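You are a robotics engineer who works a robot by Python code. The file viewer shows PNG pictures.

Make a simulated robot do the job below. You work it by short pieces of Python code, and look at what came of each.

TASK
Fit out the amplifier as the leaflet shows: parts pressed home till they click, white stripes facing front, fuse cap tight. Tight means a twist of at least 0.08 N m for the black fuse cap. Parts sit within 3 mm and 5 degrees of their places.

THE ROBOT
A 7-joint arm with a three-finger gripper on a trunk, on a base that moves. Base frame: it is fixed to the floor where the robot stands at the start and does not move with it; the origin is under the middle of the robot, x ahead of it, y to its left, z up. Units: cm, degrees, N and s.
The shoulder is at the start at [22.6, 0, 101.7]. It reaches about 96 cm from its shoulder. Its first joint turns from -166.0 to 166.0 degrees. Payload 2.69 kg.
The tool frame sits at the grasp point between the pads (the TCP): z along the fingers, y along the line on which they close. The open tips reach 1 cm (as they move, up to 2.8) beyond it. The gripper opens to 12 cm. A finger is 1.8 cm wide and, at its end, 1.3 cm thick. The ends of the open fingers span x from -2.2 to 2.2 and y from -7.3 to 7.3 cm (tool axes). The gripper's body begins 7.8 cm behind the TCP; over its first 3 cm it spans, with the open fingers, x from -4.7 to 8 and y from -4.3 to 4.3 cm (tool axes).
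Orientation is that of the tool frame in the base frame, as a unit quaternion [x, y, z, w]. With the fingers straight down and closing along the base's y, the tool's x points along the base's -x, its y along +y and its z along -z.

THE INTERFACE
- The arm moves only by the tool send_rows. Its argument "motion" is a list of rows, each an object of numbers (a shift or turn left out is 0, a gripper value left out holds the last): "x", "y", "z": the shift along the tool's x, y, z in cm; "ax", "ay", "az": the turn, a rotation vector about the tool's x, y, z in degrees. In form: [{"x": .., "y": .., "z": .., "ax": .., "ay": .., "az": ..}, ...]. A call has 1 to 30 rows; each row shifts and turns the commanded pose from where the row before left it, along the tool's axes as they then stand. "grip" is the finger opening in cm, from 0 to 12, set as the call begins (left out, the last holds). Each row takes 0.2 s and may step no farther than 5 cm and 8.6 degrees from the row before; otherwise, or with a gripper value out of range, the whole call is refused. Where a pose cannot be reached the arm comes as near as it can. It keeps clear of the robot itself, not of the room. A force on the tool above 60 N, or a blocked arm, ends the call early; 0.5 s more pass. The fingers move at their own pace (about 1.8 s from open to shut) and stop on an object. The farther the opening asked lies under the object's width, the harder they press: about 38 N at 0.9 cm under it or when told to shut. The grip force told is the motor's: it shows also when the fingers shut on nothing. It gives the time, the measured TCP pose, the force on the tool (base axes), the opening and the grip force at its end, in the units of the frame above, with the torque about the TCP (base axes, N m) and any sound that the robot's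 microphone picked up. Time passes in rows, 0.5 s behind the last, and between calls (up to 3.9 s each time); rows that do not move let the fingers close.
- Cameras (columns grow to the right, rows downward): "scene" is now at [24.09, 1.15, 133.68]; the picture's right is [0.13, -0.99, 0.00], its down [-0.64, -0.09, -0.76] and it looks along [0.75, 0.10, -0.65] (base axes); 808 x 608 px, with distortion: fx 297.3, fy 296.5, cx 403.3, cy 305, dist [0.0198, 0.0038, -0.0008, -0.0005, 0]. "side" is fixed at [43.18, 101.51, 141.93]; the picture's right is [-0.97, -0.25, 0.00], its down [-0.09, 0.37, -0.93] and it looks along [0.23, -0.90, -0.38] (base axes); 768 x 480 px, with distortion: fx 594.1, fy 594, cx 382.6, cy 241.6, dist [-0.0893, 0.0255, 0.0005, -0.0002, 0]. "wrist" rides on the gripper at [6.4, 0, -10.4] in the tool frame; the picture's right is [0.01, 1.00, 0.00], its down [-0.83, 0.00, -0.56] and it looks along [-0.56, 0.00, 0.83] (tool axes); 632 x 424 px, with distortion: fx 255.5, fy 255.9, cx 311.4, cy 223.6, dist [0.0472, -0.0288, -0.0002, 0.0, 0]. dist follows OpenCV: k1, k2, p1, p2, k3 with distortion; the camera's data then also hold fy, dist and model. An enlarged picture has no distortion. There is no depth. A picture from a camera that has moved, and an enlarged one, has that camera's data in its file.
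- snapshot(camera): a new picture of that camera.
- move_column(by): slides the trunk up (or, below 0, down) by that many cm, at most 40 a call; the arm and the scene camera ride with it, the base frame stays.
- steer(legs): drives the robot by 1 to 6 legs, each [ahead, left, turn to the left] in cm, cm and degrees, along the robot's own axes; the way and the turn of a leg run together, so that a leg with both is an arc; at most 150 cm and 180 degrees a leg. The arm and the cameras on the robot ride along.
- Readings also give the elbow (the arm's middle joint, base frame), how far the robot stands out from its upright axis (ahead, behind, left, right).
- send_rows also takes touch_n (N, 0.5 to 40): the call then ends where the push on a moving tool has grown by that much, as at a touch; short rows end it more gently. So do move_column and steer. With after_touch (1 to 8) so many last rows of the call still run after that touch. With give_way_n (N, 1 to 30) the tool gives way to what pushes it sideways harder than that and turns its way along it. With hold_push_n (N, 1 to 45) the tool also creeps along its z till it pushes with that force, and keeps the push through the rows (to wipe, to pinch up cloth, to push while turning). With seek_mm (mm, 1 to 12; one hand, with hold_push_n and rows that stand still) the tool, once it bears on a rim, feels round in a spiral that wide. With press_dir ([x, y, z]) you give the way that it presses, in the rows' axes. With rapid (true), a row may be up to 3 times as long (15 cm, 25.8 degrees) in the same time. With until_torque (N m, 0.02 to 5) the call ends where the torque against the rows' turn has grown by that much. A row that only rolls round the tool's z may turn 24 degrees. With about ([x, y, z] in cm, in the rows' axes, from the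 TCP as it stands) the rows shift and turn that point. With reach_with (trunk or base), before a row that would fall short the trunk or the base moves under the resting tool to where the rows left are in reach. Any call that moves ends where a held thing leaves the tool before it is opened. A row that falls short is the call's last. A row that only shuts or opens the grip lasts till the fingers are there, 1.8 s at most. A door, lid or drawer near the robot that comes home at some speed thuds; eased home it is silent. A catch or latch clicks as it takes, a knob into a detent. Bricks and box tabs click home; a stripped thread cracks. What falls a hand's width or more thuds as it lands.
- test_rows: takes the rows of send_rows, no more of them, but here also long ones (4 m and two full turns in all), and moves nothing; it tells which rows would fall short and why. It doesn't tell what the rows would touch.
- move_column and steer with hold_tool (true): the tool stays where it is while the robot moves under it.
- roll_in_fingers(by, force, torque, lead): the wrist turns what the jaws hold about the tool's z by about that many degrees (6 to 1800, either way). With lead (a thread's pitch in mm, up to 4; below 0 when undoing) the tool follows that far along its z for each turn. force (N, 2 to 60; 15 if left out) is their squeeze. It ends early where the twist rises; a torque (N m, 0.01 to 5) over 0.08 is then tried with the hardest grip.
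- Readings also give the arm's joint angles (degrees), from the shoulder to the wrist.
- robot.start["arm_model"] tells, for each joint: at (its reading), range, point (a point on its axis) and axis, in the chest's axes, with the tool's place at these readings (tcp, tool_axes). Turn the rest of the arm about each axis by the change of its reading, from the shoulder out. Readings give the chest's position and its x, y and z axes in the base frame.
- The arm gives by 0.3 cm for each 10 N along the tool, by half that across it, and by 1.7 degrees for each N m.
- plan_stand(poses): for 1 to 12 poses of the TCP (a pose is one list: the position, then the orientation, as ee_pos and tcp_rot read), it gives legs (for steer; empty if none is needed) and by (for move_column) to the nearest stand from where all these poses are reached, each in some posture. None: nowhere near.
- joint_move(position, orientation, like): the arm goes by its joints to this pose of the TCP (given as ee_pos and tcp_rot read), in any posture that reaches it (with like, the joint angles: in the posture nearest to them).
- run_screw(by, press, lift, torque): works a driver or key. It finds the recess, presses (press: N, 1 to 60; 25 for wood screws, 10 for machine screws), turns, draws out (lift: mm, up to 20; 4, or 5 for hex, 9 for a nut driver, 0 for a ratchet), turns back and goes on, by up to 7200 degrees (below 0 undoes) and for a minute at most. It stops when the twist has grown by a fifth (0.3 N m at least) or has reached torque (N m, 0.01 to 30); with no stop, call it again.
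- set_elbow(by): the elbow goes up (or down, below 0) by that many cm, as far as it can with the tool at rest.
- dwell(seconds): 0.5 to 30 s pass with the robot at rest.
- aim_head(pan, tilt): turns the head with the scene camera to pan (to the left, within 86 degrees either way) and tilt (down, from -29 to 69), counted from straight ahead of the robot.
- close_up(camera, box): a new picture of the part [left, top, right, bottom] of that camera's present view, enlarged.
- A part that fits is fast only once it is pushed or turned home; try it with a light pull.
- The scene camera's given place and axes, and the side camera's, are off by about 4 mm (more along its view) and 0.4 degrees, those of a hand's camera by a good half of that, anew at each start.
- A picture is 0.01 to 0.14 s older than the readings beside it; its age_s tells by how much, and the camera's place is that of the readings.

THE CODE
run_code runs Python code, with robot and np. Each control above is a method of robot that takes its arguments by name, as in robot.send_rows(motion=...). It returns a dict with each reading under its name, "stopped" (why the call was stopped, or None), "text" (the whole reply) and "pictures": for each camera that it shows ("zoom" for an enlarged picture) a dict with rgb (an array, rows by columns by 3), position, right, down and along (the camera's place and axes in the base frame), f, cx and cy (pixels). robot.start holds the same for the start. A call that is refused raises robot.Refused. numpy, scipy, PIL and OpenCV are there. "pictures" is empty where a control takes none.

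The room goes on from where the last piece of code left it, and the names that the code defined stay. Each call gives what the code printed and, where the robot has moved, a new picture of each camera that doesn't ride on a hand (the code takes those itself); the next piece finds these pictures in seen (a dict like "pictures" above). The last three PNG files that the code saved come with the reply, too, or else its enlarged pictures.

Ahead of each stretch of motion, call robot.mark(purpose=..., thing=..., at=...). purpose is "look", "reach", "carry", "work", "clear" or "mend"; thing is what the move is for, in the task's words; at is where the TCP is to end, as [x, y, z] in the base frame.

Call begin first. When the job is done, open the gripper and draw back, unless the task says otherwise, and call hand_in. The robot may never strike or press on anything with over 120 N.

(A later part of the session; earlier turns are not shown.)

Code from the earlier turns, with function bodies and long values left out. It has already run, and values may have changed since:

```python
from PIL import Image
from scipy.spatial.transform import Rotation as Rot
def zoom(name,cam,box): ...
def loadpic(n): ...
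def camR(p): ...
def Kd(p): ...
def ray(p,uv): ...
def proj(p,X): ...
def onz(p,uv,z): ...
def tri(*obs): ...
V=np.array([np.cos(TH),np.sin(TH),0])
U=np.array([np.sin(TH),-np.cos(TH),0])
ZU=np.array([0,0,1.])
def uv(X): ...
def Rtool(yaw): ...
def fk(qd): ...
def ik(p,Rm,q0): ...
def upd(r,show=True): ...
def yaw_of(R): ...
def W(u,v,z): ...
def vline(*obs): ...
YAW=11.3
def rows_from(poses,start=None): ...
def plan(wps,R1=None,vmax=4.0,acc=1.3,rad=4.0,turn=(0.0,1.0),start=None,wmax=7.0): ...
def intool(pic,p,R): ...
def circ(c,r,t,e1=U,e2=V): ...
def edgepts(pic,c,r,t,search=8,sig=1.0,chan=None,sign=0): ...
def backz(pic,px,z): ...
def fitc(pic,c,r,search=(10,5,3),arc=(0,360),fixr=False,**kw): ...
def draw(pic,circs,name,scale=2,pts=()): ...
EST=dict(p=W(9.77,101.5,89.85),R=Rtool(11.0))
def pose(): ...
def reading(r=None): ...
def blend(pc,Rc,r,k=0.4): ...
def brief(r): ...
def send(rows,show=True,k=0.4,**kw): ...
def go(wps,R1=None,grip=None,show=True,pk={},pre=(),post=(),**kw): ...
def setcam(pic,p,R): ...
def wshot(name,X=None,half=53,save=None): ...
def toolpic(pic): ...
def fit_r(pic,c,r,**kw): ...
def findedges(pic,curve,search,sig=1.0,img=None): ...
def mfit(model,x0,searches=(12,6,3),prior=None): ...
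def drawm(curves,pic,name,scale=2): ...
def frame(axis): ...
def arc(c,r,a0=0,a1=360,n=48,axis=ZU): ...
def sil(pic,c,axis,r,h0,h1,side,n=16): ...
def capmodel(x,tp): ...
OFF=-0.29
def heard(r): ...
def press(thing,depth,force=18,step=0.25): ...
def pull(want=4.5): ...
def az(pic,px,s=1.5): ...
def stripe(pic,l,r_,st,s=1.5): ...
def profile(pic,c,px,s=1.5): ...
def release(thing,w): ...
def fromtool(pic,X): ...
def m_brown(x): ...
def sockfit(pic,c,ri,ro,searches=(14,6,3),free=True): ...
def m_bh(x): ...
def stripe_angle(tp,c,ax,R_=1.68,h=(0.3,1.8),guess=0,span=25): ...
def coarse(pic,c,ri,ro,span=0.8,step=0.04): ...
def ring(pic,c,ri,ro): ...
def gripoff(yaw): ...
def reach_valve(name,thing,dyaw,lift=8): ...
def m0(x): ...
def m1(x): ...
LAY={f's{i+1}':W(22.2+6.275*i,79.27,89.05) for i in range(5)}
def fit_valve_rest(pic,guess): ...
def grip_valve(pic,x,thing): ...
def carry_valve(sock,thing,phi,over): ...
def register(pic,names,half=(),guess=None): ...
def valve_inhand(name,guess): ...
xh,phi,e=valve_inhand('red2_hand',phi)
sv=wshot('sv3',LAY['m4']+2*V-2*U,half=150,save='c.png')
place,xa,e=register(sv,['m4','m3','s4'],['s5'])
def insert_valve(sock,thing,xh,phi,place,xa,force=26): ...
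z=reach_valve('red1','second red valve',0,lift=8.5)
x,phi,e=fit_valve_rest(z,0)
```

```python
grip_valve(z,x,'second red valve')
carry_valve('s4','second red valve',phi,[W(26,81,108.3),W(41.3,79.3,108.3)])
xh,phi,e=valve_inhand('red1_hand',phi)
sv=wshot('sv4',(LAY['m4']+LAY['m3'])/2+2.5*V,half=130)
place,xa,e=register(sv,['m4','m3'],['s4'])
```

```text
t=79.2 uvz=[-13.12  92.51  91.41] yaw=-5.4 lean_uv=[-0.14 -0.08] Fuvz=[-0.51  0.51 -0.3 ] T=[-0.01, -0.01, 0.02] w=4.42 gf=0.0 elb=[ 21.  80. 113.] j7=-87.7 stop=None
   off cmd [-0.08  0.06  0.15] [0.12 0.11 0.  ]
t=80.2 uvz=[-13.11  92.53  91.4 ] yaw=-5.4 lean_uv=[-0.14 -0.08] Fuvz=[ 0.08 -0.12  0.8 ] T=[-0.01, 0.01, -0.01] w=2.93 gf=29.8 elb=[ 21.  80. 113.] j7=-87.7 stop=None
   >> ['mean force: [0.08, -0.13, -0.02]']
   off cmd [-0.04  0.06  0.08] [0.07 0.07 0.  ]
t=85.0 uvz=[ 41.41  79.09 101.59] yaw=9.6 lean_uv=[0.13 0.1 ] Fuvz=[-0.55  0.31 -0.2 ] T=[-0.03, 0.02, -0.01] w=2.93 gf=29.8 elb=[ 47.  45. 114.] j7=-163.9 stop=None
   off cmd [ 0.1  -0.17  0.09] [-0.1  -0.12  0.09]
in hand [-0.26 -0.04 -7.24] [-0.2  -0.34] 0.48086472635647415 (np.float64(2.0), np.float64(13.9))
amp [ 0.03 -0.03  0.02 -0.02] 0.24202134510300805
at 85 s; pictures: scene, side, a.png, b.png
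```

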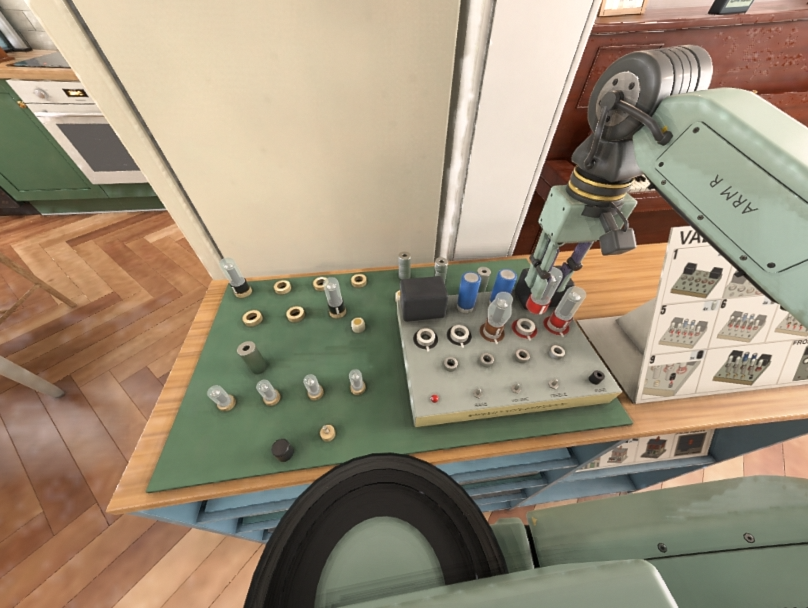

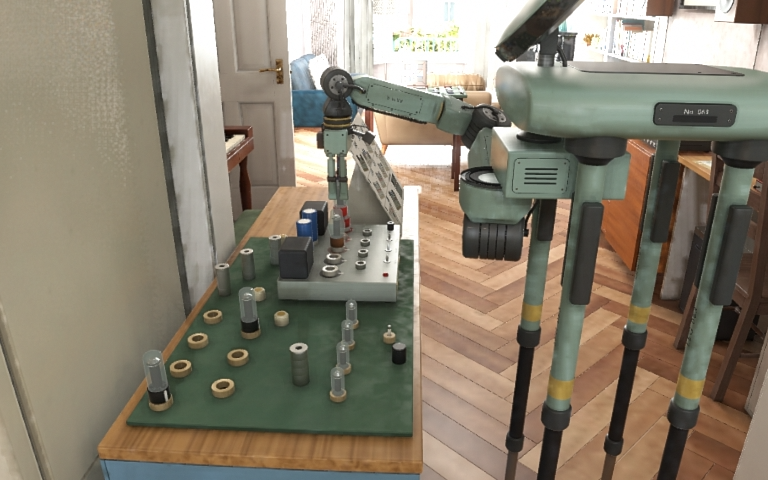

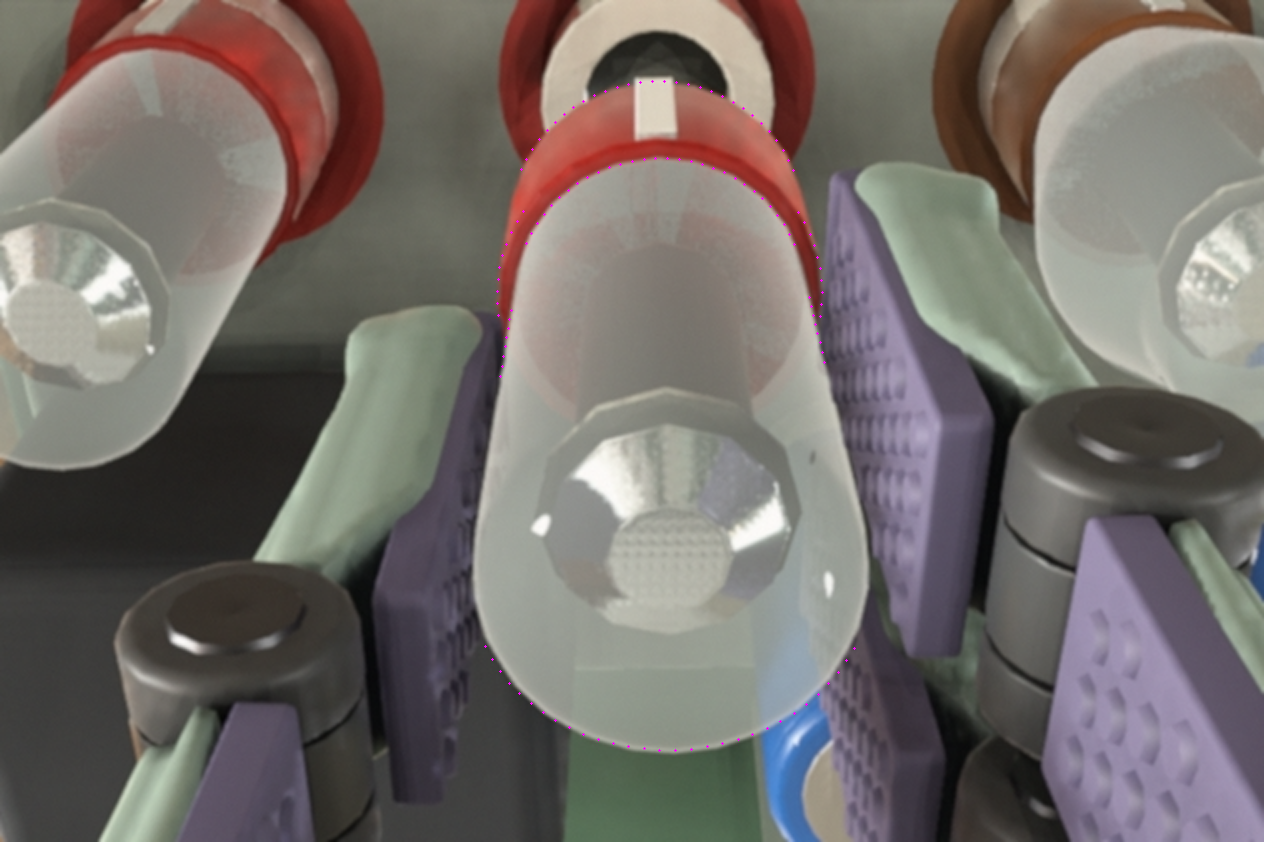

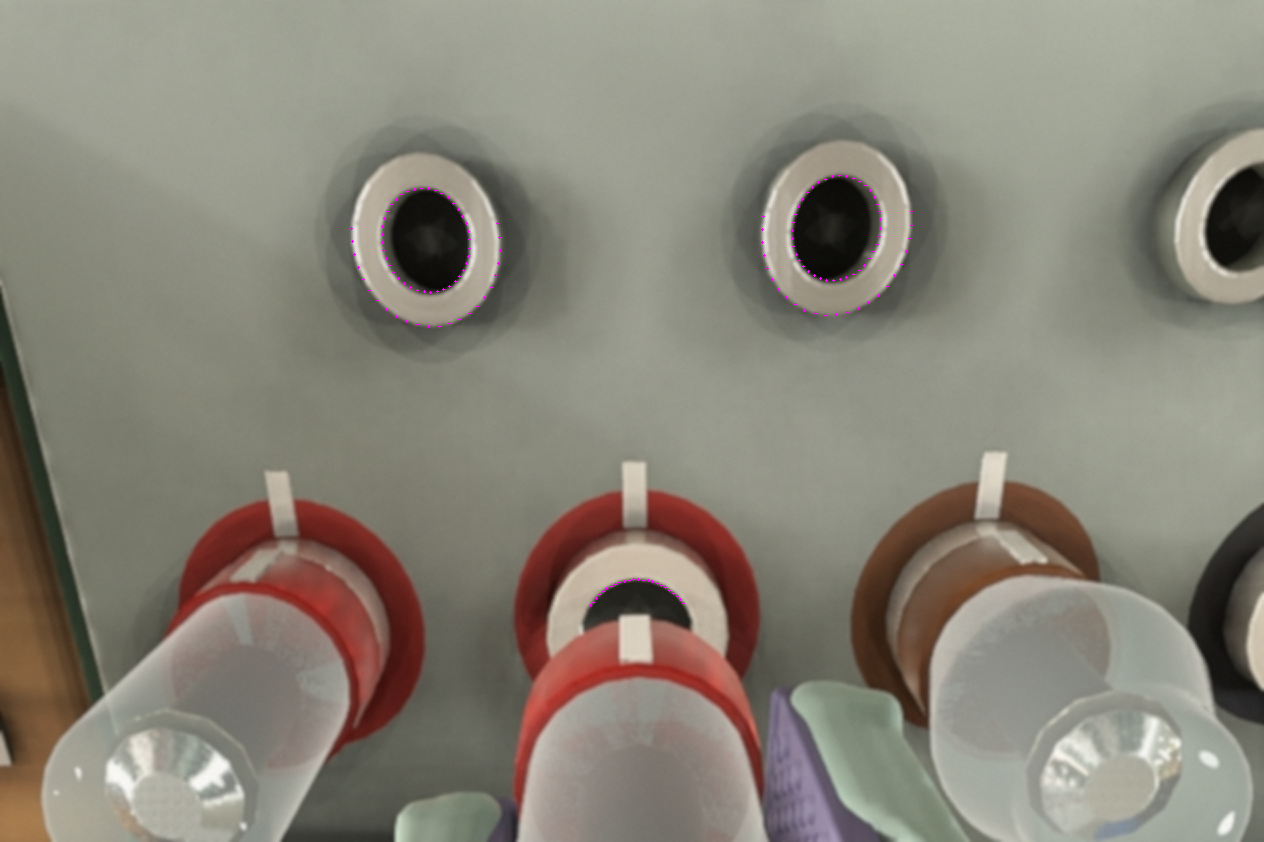

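```python
ok=insert_valve('s4','second red valve',xh,phi,place,xa);assert ok
z=wshot('t',pose()[0]+[0,0,-5],half=100,save='c.png')
release('second red valve',4.2)
z=reach_valve('black2','black valve',0,lift=8.5)
x,phi,e=fit_valve_rest(z,0)
assert e<0.5 and abs(x[0]-OFF)<0.8 and abs(x[1])<0.8 and abs(phi)<8
grip_valve(z,x,'black valve')
carry_valve('s2','black valve',phi,[W(19,80,104.5),W(28.7,79.3,104.5)])
xh,phi,e=valve_inhand('black2_hand',phi)
sv=wshot('sv5',(LAY['m1']+LAY['m2'])/2+2.5*V-1*U,half=130)
place,xa,e=register(sv,['m1','m2','s1'],['s2'])
```

```text
seat at 96.30741612919745
t=86.1 uvz=[41.38 79.4  98.  ] yaw=9.2 lean_uv=[ 0.11 -0.01] Fuvz=[-0.04 -0.2  -0.4 ] T=[0.03, -0.02, 0.02] w=2.93 gf=29.8 elb=[ 47.  45. 112.] j7=-162.4 stop=None
   off cmd [ 0.07  0.13 -0.01] [-0.11 -0.01 -0.11]
t=89.2 uvz=[41.3  79.31 96.25] yaw=9.1 lean_uv=[0.24 0.09] Fuvz=[ 0.08 -0.63  2.8 ] T=[0.0, -0.03, -0.02] w=2.93 gf=30.1 elb=[ 48.  45. 111.] j7=-162.0 stop=stopped in row 13: the force on the tool changed by as much as was asked; the commanded pose now lies on the row's line, as far along as the tool got
   >> ['heard: snap', "stopped in row 13: the force on the tool changed by as much as was asked; the commanded pose now lies on the row's line, as far along as the tool got"]
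   off cmd [-0.04 -0.01  1.5 ] [-0.17 -0.13 -0.18]
t=90.0 uvz=[41.3  79.3  96.25] yaw=9.1 lean_uv=[0.14 0.21] Fuvz=[ 0.39  2.47 -6.3 ] T=[-0.02, -0.1, -0.02] w=2.93 gf=29.6 elb=[ 48.  45. 111.] j7=-162.0 stop=None
   >> ['mean force: [1.97, -0.38, -5.63]']
   off cmd [-0.   -0.01 -0.38] [ 0.12 -0.11  0.  ]
pull -5.63 rose 0.0 holds True
t=91.2 uvz=[41.3  79.3  96.26] yaw=9.1 lean_uv=[0.15 0.33] Fuvz=[-0.41 -0.02 -0.8 ] T=[0.02, 0.03, -0.01] w=4.18 gf=0.2 elb=[ 47.  45. 111.] j7=-162.0 stop=None
   >> ['mean force: [0.24, 0.12, -0.79]']
   off cmd [-0.   -0.01 -0.22] [ 0.08 -0.18  0.  ]
t=94.9 uvz=[ 4.96 92.26 97.83] yaw=20.3 lean_uv=[-0.23 -0.22] Fuvz=[ 0.47 -0.2   0.  ] T=[0.0, 0.01, -0.01] w=4.18 gf=0.0 elb=[ 34.  72. 116.] j7=-128.2 stop=None
   off cmd [-0.07 -0.14  0.43] [ 0.19  0.27 -0.02]
valve [-0.22  0.28 84.17] 0.49773139614196016 (np.float64(1.3000000000000007), np.float64(13.8))
t=96.1 uvz=[ 4.98 92.56 91.32] yaw=20.3 lean_uv=[-0.23 -0.22] Fuvz=[-0.08  0.12  0.7 ] T=[0.0, 0.0, 0.01] w=4.4 gf=0.0 elb=[ 35.  73. 113.] j7=-126.6 stop=None
   off cmd [-0.01  0.07 -0.1 ] [ 0.19  0.27 -0.  ]
t=97.3 uvz=[ 4.98 92.57 91.34] yaw=20.3 lean_uv=[-0.23 -0.22] Fuvz=[-0.55  0.31  0.4 ] T=[-0.01, -0.03, -0.02] w=2.93 gf=28.8 elb=[ 35.  73. 113.] j7=-126.6 stop=None
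   >> ['mean force: [0.2, -0.12, -0.09]']
   off cmd [-0.01  0.05 -0.04] [ 0.11  0.16 -0.  ]
t=100.6 uvz=[ 28.98  79.35 101.35] yaw=10.0 lean_uv=[0.01 0.11] Fuvz=[ 0.06 -0.22 -1.  ] T=[-0.01, -0.02, 0.02] w=2.93 gf=29.5 elb=[ 47.  49. 115.] j7=-143.6 stop=None
   off cmd [ 0.22  0.09 -0.15] [ 0.01 -0.11 -0.02]
in hand [-0.22 -0.09 -7.13] [-0.63 -0.21] 0.507193961292433 (np.float64(1.2500000000000036), np.float64(13.9))
amp [-0.33  0.02  0.03 -0.  ] 0.2502606893764333
at 101 s; pictures: scene, side, c.png, a.png, b.png
```

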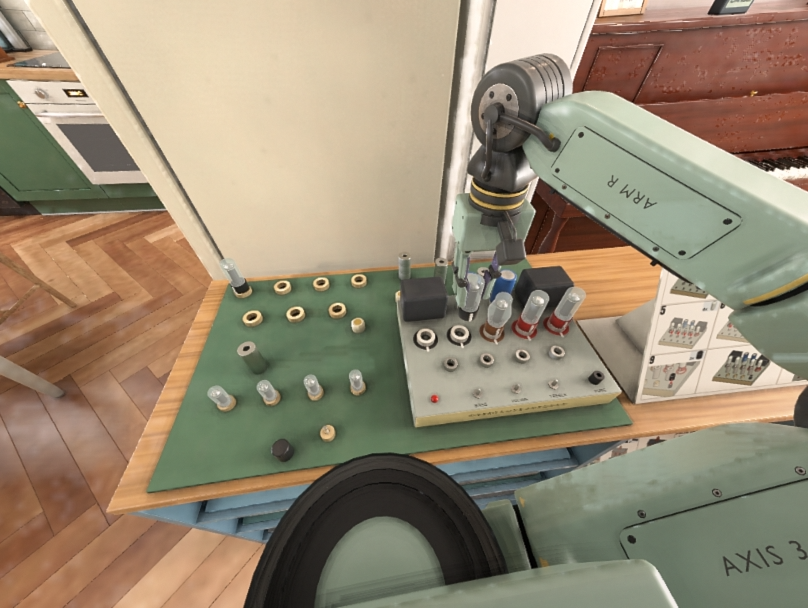

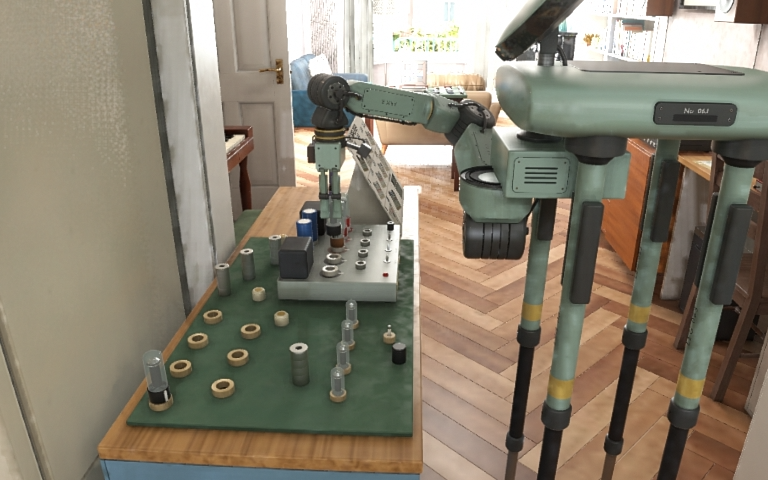

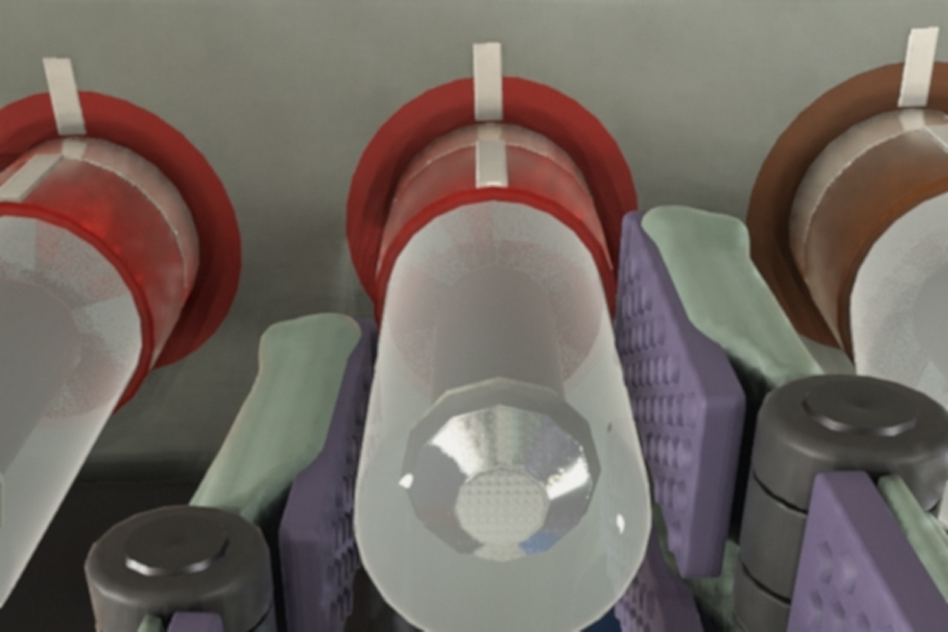

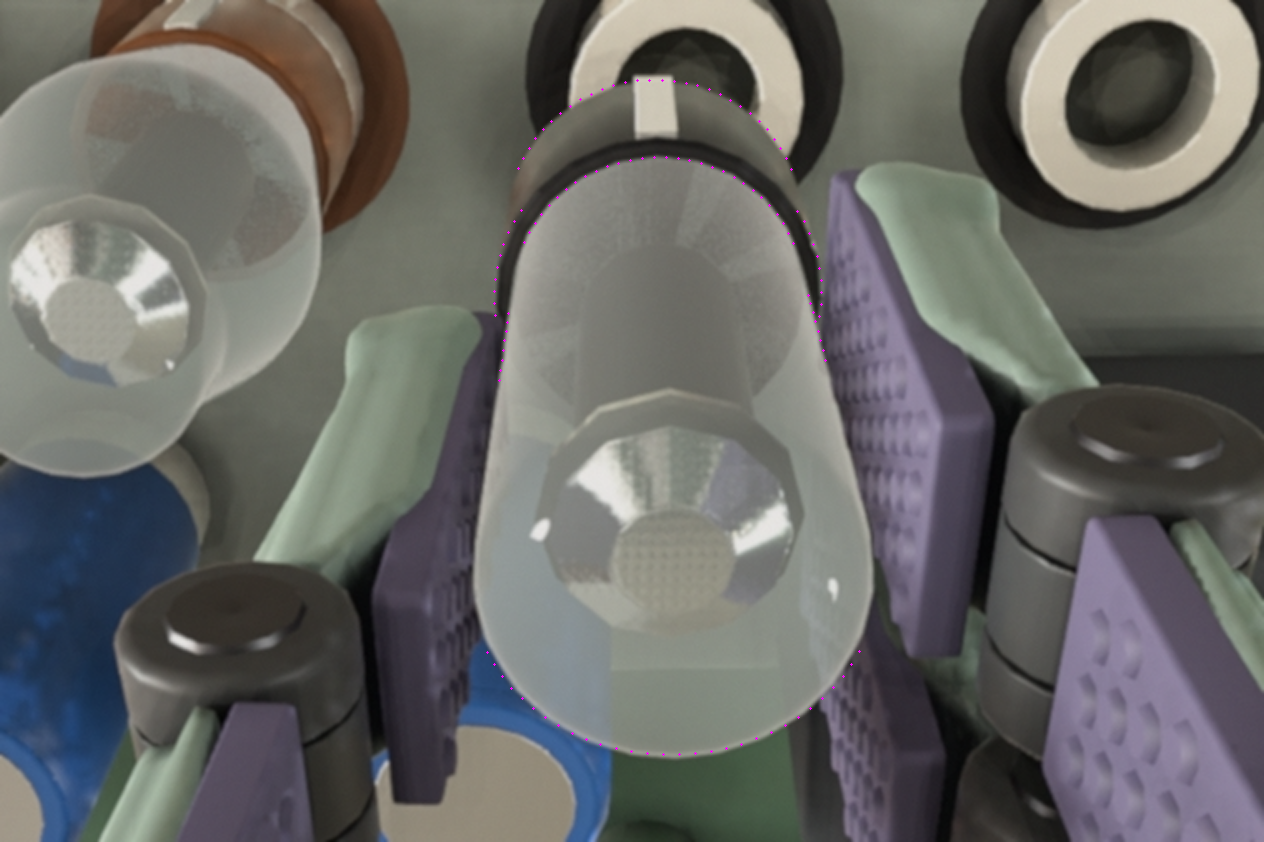

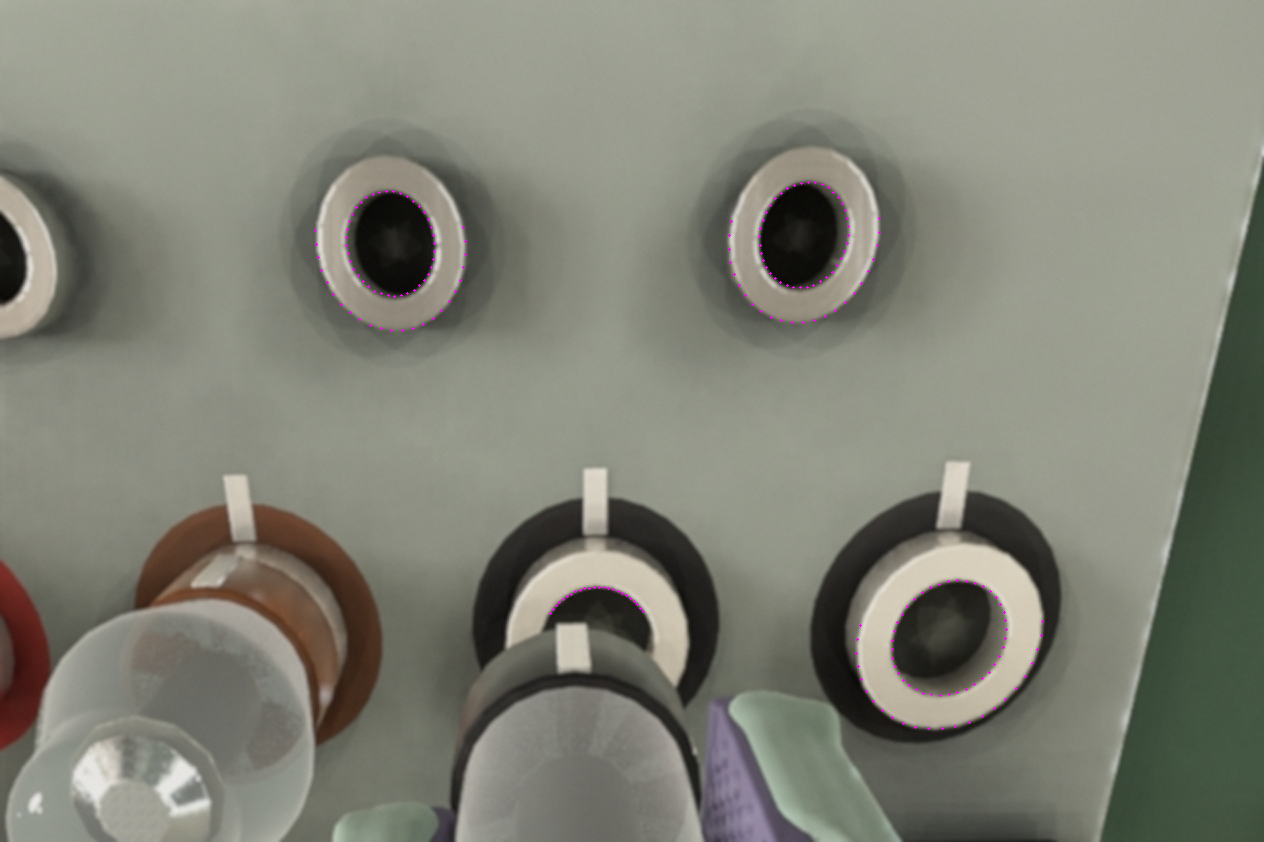

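```python
ok=insert_valve('s2','black valve',xh,phi,place,xa);assert ok
z=wshot('t',pose()[0]+[0,0,-5],half=100,save='c.png')
release('black valve',4.4)
z=reach_valve('black1','second black valve',0,lift=7.5)
x,phi,e=fit_valve_rest(z,0)
assert e<0.6 and abs(x[0]-OFF)<0.8 and abs(x[1])<0.8 and abs(phi)<10
grip_valve(z,x,'second black valve')
carry_valve('s1','second black valve',phi,[W(14,80,104),W(22.4,79.3,104)])
xh,phi,e=valve_inhand('black1_hand',phi)
sv=wshot('sv6',LAY['m1']+2.5*V+1*U,half=140)
place,xa,e=register(sv,['m1','m2'],['s1'])
```

```text
seat at 96.21269110243693
t=101.6 uvz=[28.45 79.33 97.92] yaw=10.0 lean_uv=[0.01 0.11] Fuvz=[ 0.47 -0.2   0.5 ] T=[-0.01, -0.02, 0.01] w=2.93 gf=29.0 elb=[ 47.  49. 113.] j7=-141.8 stop=None
   off cmd [ 0.07 -0.04  0.01] [ 0.01 -0.11 -0.06]
t=104.6 uvz=[28.36 79.37 96.29] yaw=10.1 lean_uv=[ 0.46 -0.05] Fuvz=[ 2.79 -2.9   4.  ] T=[-0.07, 0.07, -0.01] w=2.93 gf=29.3 elb=[ 47.  49. 113.] j7=-141.4 stop=stopped in row 13: the force on the tool changed by as much as was asked; the commanded pose now lies on the row's line, as far along as the tool got
   >> ['heard: snap', "stopped in row 13: the force on the tool changed by as much as was asked; the commanded pose now lies on the row's line, as far along as the tool got"]
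   off cmd [-0.04  0.01  1.62] [-0.46  0.01  0.07]
t=105.5 uvz=[28.37 79.38 96.29] yaw=10.1 lean_uv=[ 0.33 -0.15] Fuvz=[ 2.92  0.33 -7.8 ] T=[-0.18, -0.05, 0.01] w=2.93 gf=29.7 elb=[ 47.  49. 113.] j7=-141.4 stop=None
   >> ['mean force: [1.0, -2.64, -7.6]']
   off cmd [ 0.02  0.01 -0.43] [ 0.1   0.12 -0.  ]
pull -7.6 rose 0.0 holds True
t=106.7 uvz=[28.37 79.37 96.29] yaw=10.1 lean_uv=[ 0.46 -0.05] Fuvz=[ 0.16 -1.26 -0.3 ] T=[-0.01, 0.01, 0.01] w=4.43 gf=0.1 elb=[ 47.  49. 113.] j7=-141.4 stop=None
   >> ['mean force: [0.09, -0.14, 0.04]']
   off cmd [ 0.01 -0.01 -0.26] [-0.04 -0.05  0.  ]
t=110.7 uvz=[-16.87 101.22  97.54] yaw=-21.3 lean_uv=[-0.42  0.17] Fuvz=[ 0.61 -0.02 -0.3 ] T=[0.01, 0.02, 0.0] w=4.43 gf=0.0 elb=[ 12.  81. 115.] j7=-86.8 stop=None
   off cmd [ 0.08 -0.07  0.14] [ 0.45 -0.09  0.38]
valve [-0.4   0.18 83.85] 0.43980846929401624 (np.float64(3.3500000000000014), np.float64(13.9))
t=112.0 uvz=[-17.08 101.38  91.43] yaw=-21.2 lean_uv=[-0.36  0.02] Fuvz=[ 0.41 -0.49  0.  ] T=[0.04, 0.01, 0.01] w=4.43 gf=0.0 elb=[ 13.  82. 112.] j7=-84.9 stop=None
   off cmd [-0.13 -0.05  0.33] [0.36 0.05 0.34]
t=113.0 uvz=[-17.07 101.38  91.44] yaw=-21.7 lean_uv=[-0.47  0.07] Fuvz=[-0.02 -0.1  -0.1 ] T=[-0.03, 0.0, 0.02] w=2.93 gf=30.7 elb=[ 13.  82. 112.] j7=-84.4 stop=None
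   >> ['mean force: [-0.09, -0.23, -0.19]']
   off cmd [-0.07 -0.03  0.21] [ 0.33  0.01 -0.27]
t=117.1 uvz=[ 22.48  79.07 101.73] yaw=8.3 lean_uv=[0.24 0.09] Fuvz=[ 0.55 -0.31 -0.8 ] T=[0.0, 0.02, -0.01] w=2.93 gf=31.2 elb=[ 46.  54. 114.] j7=-128.7 stop=None
   off cmd [-0.01 -0.18  0.23] [-0.22 -0.13  0.31]
in hand [-0.24  0.07 -7.31] [-0.39 -0.34] 0.48479817115083795 (np.float64(2.950000000000003), np.float64(14.0))
amp [-0.28 -0.   -0.14 -0.13] 0.24290851225454035
at 117 s; pictures: scene, side, c.png, a.png, b.png
```

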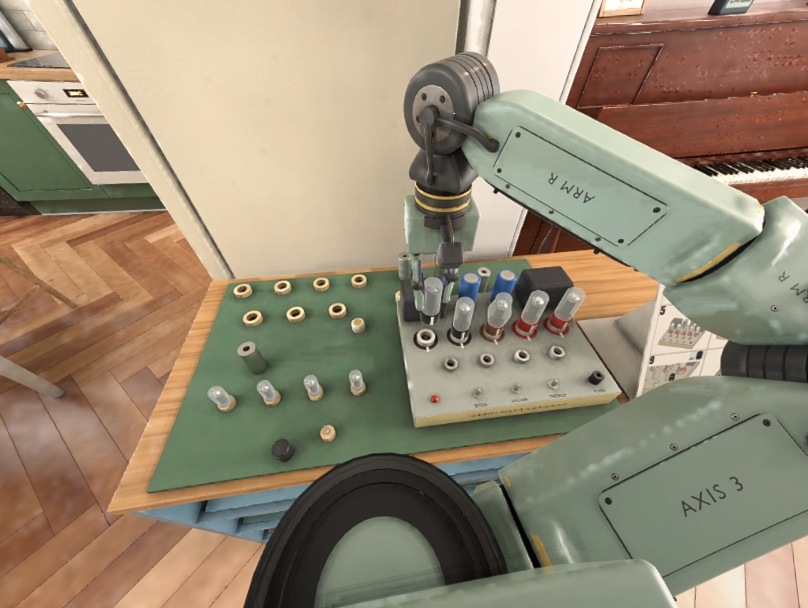

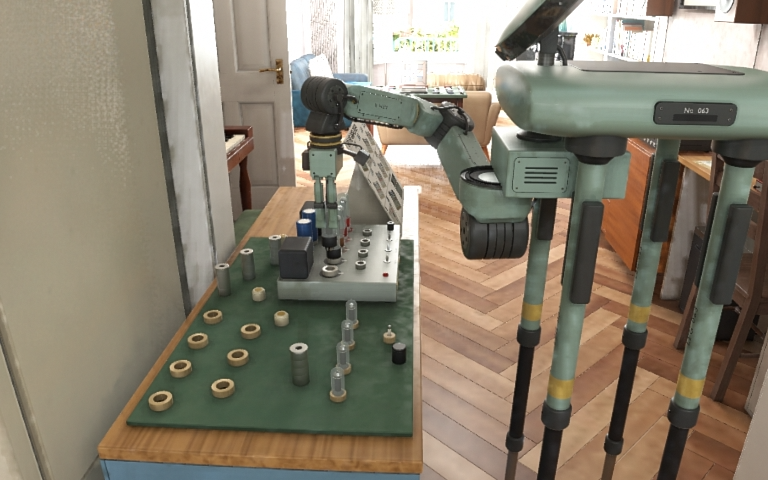

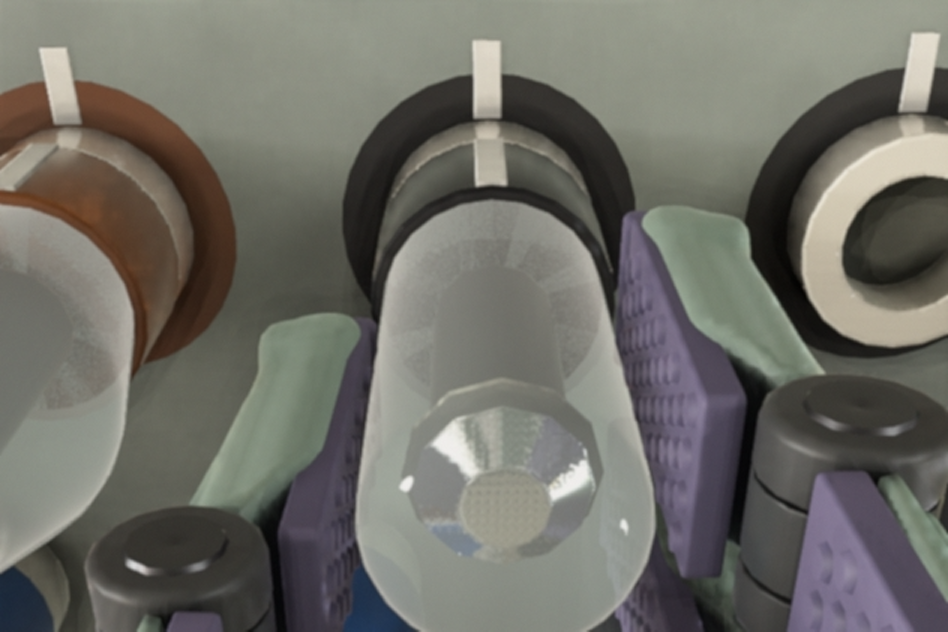

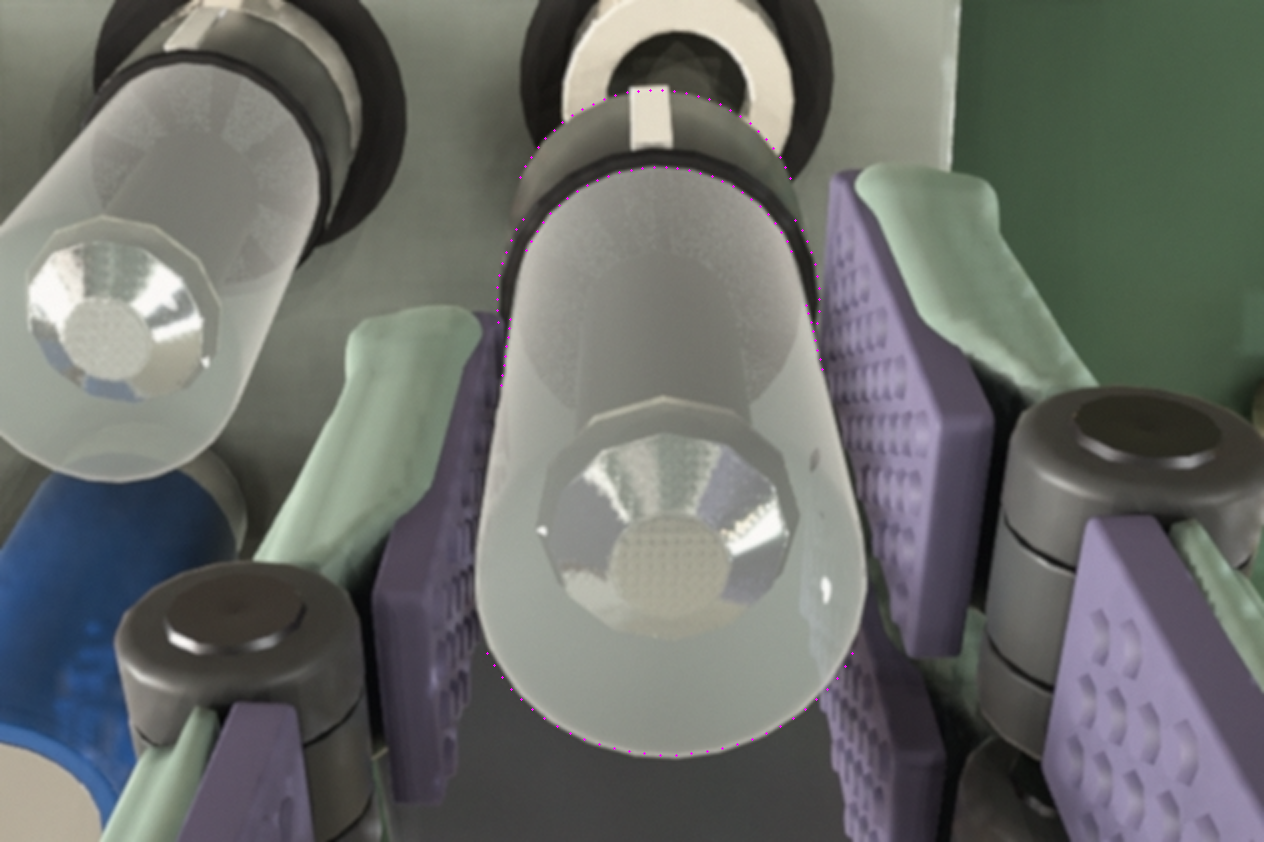

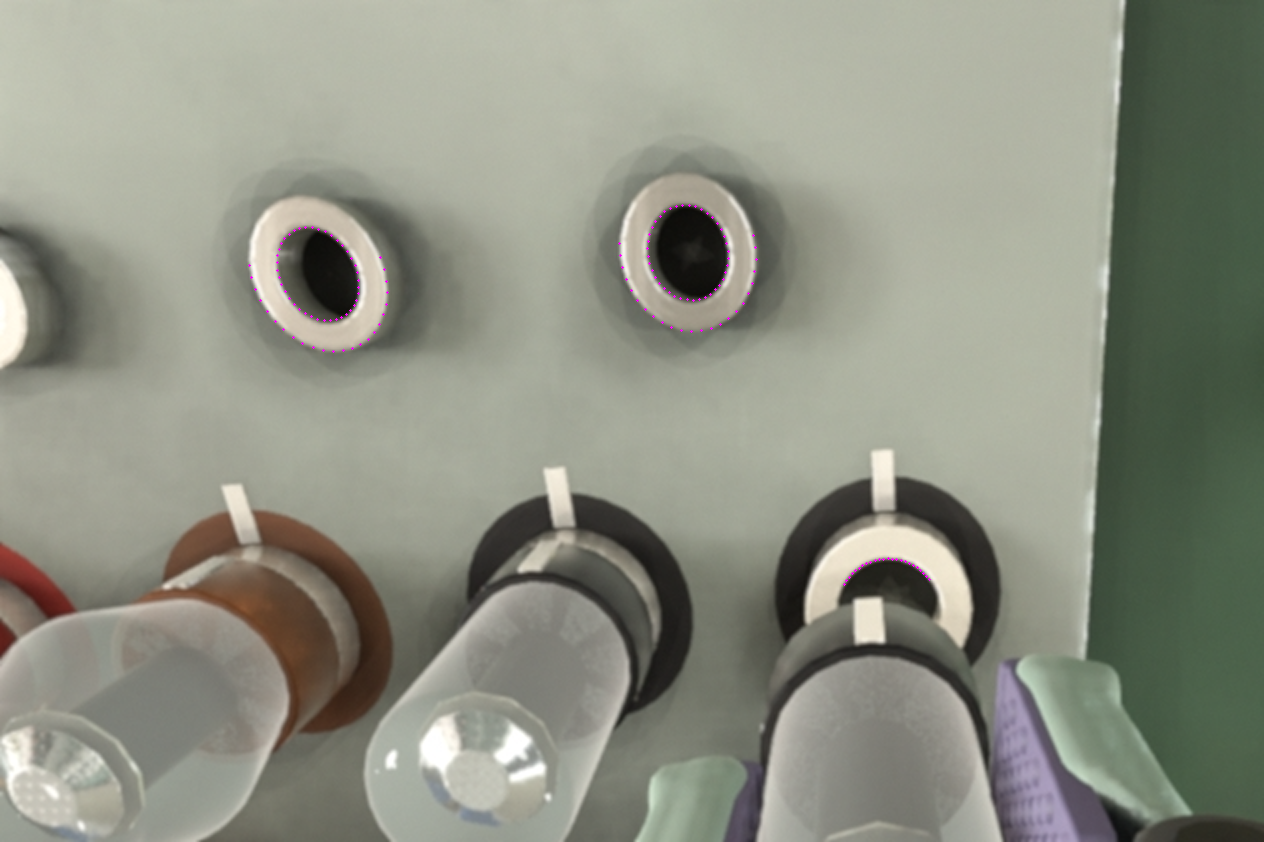

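```python
ok=insert_valve('s1','second black valve',xh,phi,place,xa);assert ok
z=wshot('t',pose()[0]+[0,0,-5],half=100,save='c.png')
release('second black valve',4.2)
SM={'sm4':W(8.65,73.4,88.3),'sm3':W(1.2,73.4,88.3),'sm2':W(-6.2,73.4,88.3),'sm1':W(-13.6,73.4,88.3)}
T=SM['sm4']+gripoff(YAW);T[2]=93.8
robot.mark(purpose='reach',thing='small valve',at=list(T))
p=pose()[0];T1=T-5*U+6.5*V
r=go([np.r_[p[:2],103],W(10,79.6,101),T1],Rtool(YAW),pk=dict(rad=[2.5,5]))
r=upd(robot.steer(legs=[[-6.45,-5.05,0]]));print(r['robot x, y, heading'])
EST['p'],EST['R']=reading(r)
z=wshot('sm4_h',SM['sm4']-[0,0,2.5],half=60,save='a.png')
zs_=zoom('t','scene',[290,300,400,400]);Image.fromarray(zs_['rgb']).save('b.png')
```

```text
seat at 96.21984237855523
t=118.3 uvz=[22.17 79.32 97.97] yaw=8.1 lean_uv=[0.13 0.1 ] Fuvz=[ 0.25  0.25 -1.  ] T=[-0.05, 0.0, -0.01] w=2.93 gf=30.6 elb=[ 47.  54. 112.] j7=-127.4 stop=None
   off cmd [0.02 0.11 0.05] [-0.11 -0.12 -0.14]
t=121.3 uvz=[22.11 79.31 96.39] yaw=8.1 lean_uv=[0.04 0.34] Fuvz=[ 0.18 -0.14  2.8 ] T=[0.04, -0.02, 0.0] w=2.93 gf=29.3 elb=[ 46.  53. 114.] j7=-128.9 stop=stopped in row 12: the force on the tool changed by as much as was asked; the commanded pose now lies on the row's line, as far along as the tool got
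   >> ['heard: snap', "stopped in row 12: the force on the tool changed by as much as was asked; the commanded pose now lies on the row's line, as far along as the tool got"]
   off cmd [-0.06  0.05  1.7 ] [ 0.07 -0.29 -0.08]
t=122.1 uvz=[22.12 79.31 96.39] yaw=8.1 lean_uv=[0.03 0.23] Fuvz=[-0.51 -0.51 -9.6 ] T=[0.03, -0.01, 0.01] w=2.93 gf=30.0 elb=[ 46.  53. 114.] j7=-128.9 stop=None
   >> ['mean force: [-0.21, -0.03, -8.42]']
   off cmd [ 0.01  0.01 -0.38] [-0.01  0.11  0.  ]
pull -8.42 rose 0.0 holds True
t=123.3 uvz=[22.12 79.32 96.4 ] yaw=8.1 lean_uv=[0.04 0.34] Fuvz=[-1.04  0.92  0.  ] T=[0.0, -0.01, -0.01] w=4.2 gf=0.0 elb=[ 46.  53. 113.] j7=-128.9 stop=None
   >> ['mean force: [-0.37, -0.08, -0.26]']
   off cmd [ 0.01  0.02 -0.22] [ 0.   -0.05 -0.  ]
t=125.8 uvz=[ 3.83 79.96 94.01] yaw=11.3 lean_uv=[-0.13 -0.1 ] Fuvz=[ 0.08  0.9  -1.2 ] T=[0.0, -0.02, -0.01] w=4.2 gf=0.1 elb=[ 38.  69. 115.] j7=-102.7 stop=None
   off cmd [-0.11  0.06  0.21] [ 0.1   0.13 -0.05]
t=127.1 uvz=[ 9.04 73.55 94.09] yaw=11.3 lean_uv=[-0.24 -0.09] Fuvz=[-0.47  0.2   0.2 ] T=[-0.01, 0.02, 0.0] w=4.2 gf=0.0 elb=[ 43.  63. 114.] j7=-102.8 stop=None
[21.38, -13.88, 11.8]
at 127 s; pictures: scene, side, c.png, a.png, b.png
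```

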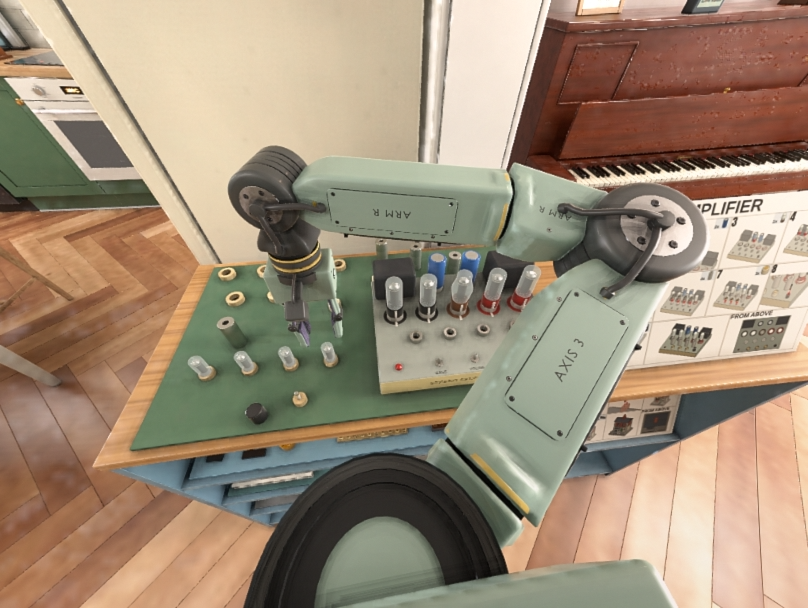

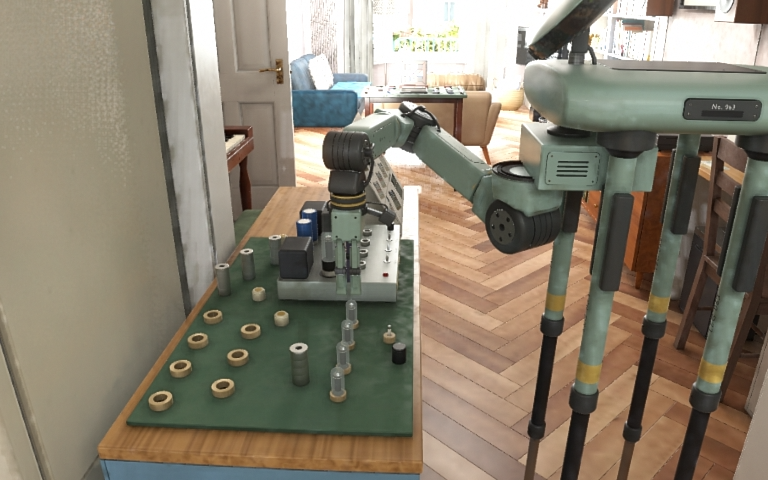

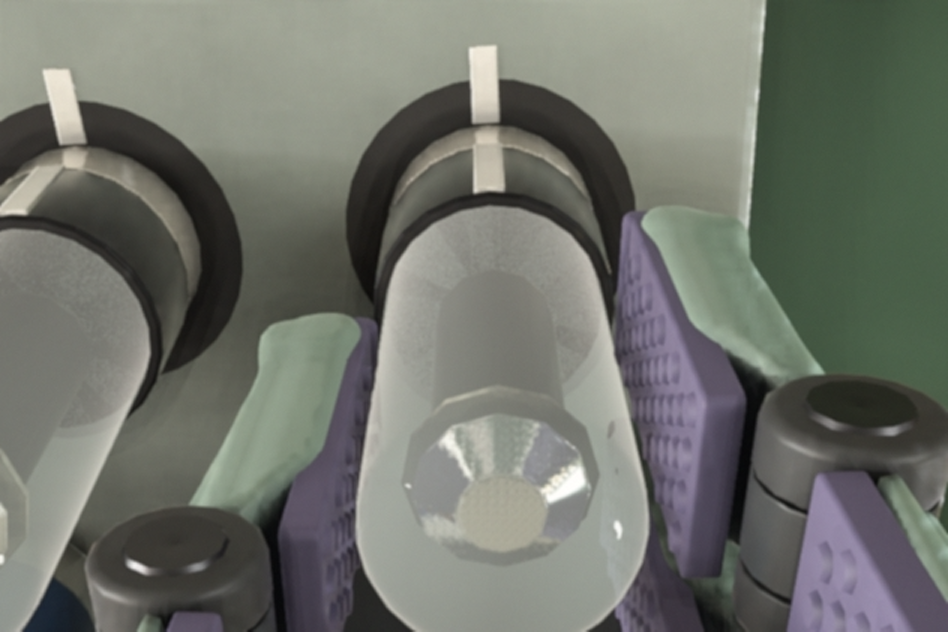

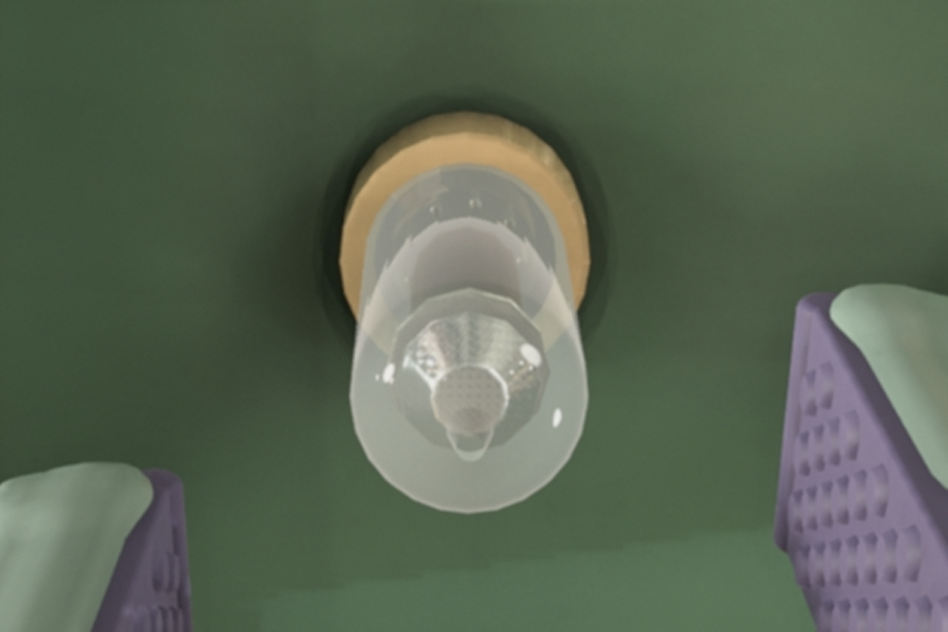

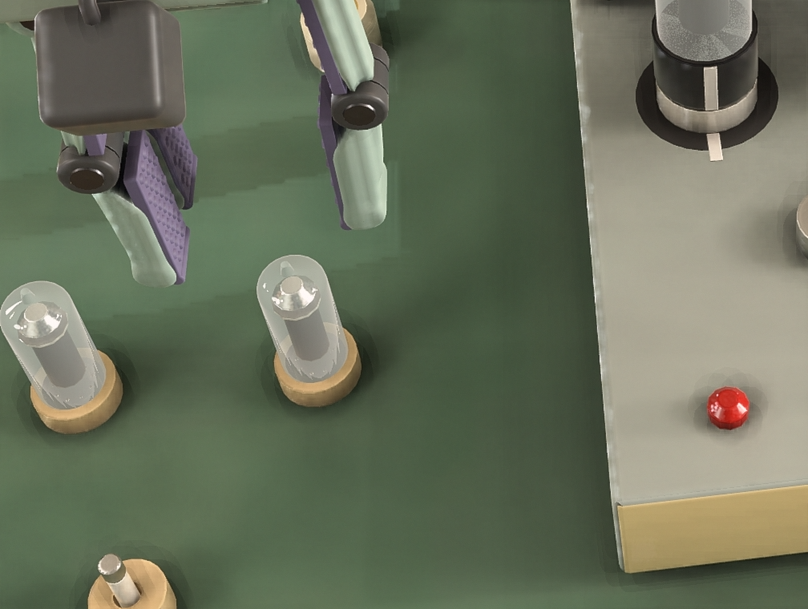

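```python
tp=toolpic(z);h0=z['tcp'][2]
def m2(x):
    c=W(x[0],x[1],83.85-h0)
    return [(tp,arc(c,x[2],205,335,30)),(tp,arc(c+[0,0,x[3]],x[2],0,180,40)),(tp,sil(tp,c,ZU,x[2],1.8,3.4,1,8)),(tp,sil(tp,c,ZU,x[2],1.8,3.4,-1,8)),(tp,arc(c,x[4],160,200,10)),(tp,arc(c,x[4],340,380,10)),(tp,arc(c-[0,0,x[5]],x[4],235,305,14))]
c0=uv(onz(tp,np.array((466,264))/1.5,83.85-h0));print(c0)
x,e=mfit(m2,[c0[0],c0[1],1.07,3.8,1.35,1.0],searches=(8,5,3));print(x,e)
drawm(m2(x),tp,'a.png')
zd=zoom('t','side',[325,290,385,350]);Image.fromarray(zd['rgb']).save('b.png')
print(uv(fromtool(z,W(x[0],x[1],0))))
```

```text
[ -0.22  -0.06 -10.24]
[-0.21 -0.05  1.03  3.82  1.27  1.02] 0.2583743562408093
[ 8.83 73.5  94.09]
at 127 s; pictures: a.png, b.png
```

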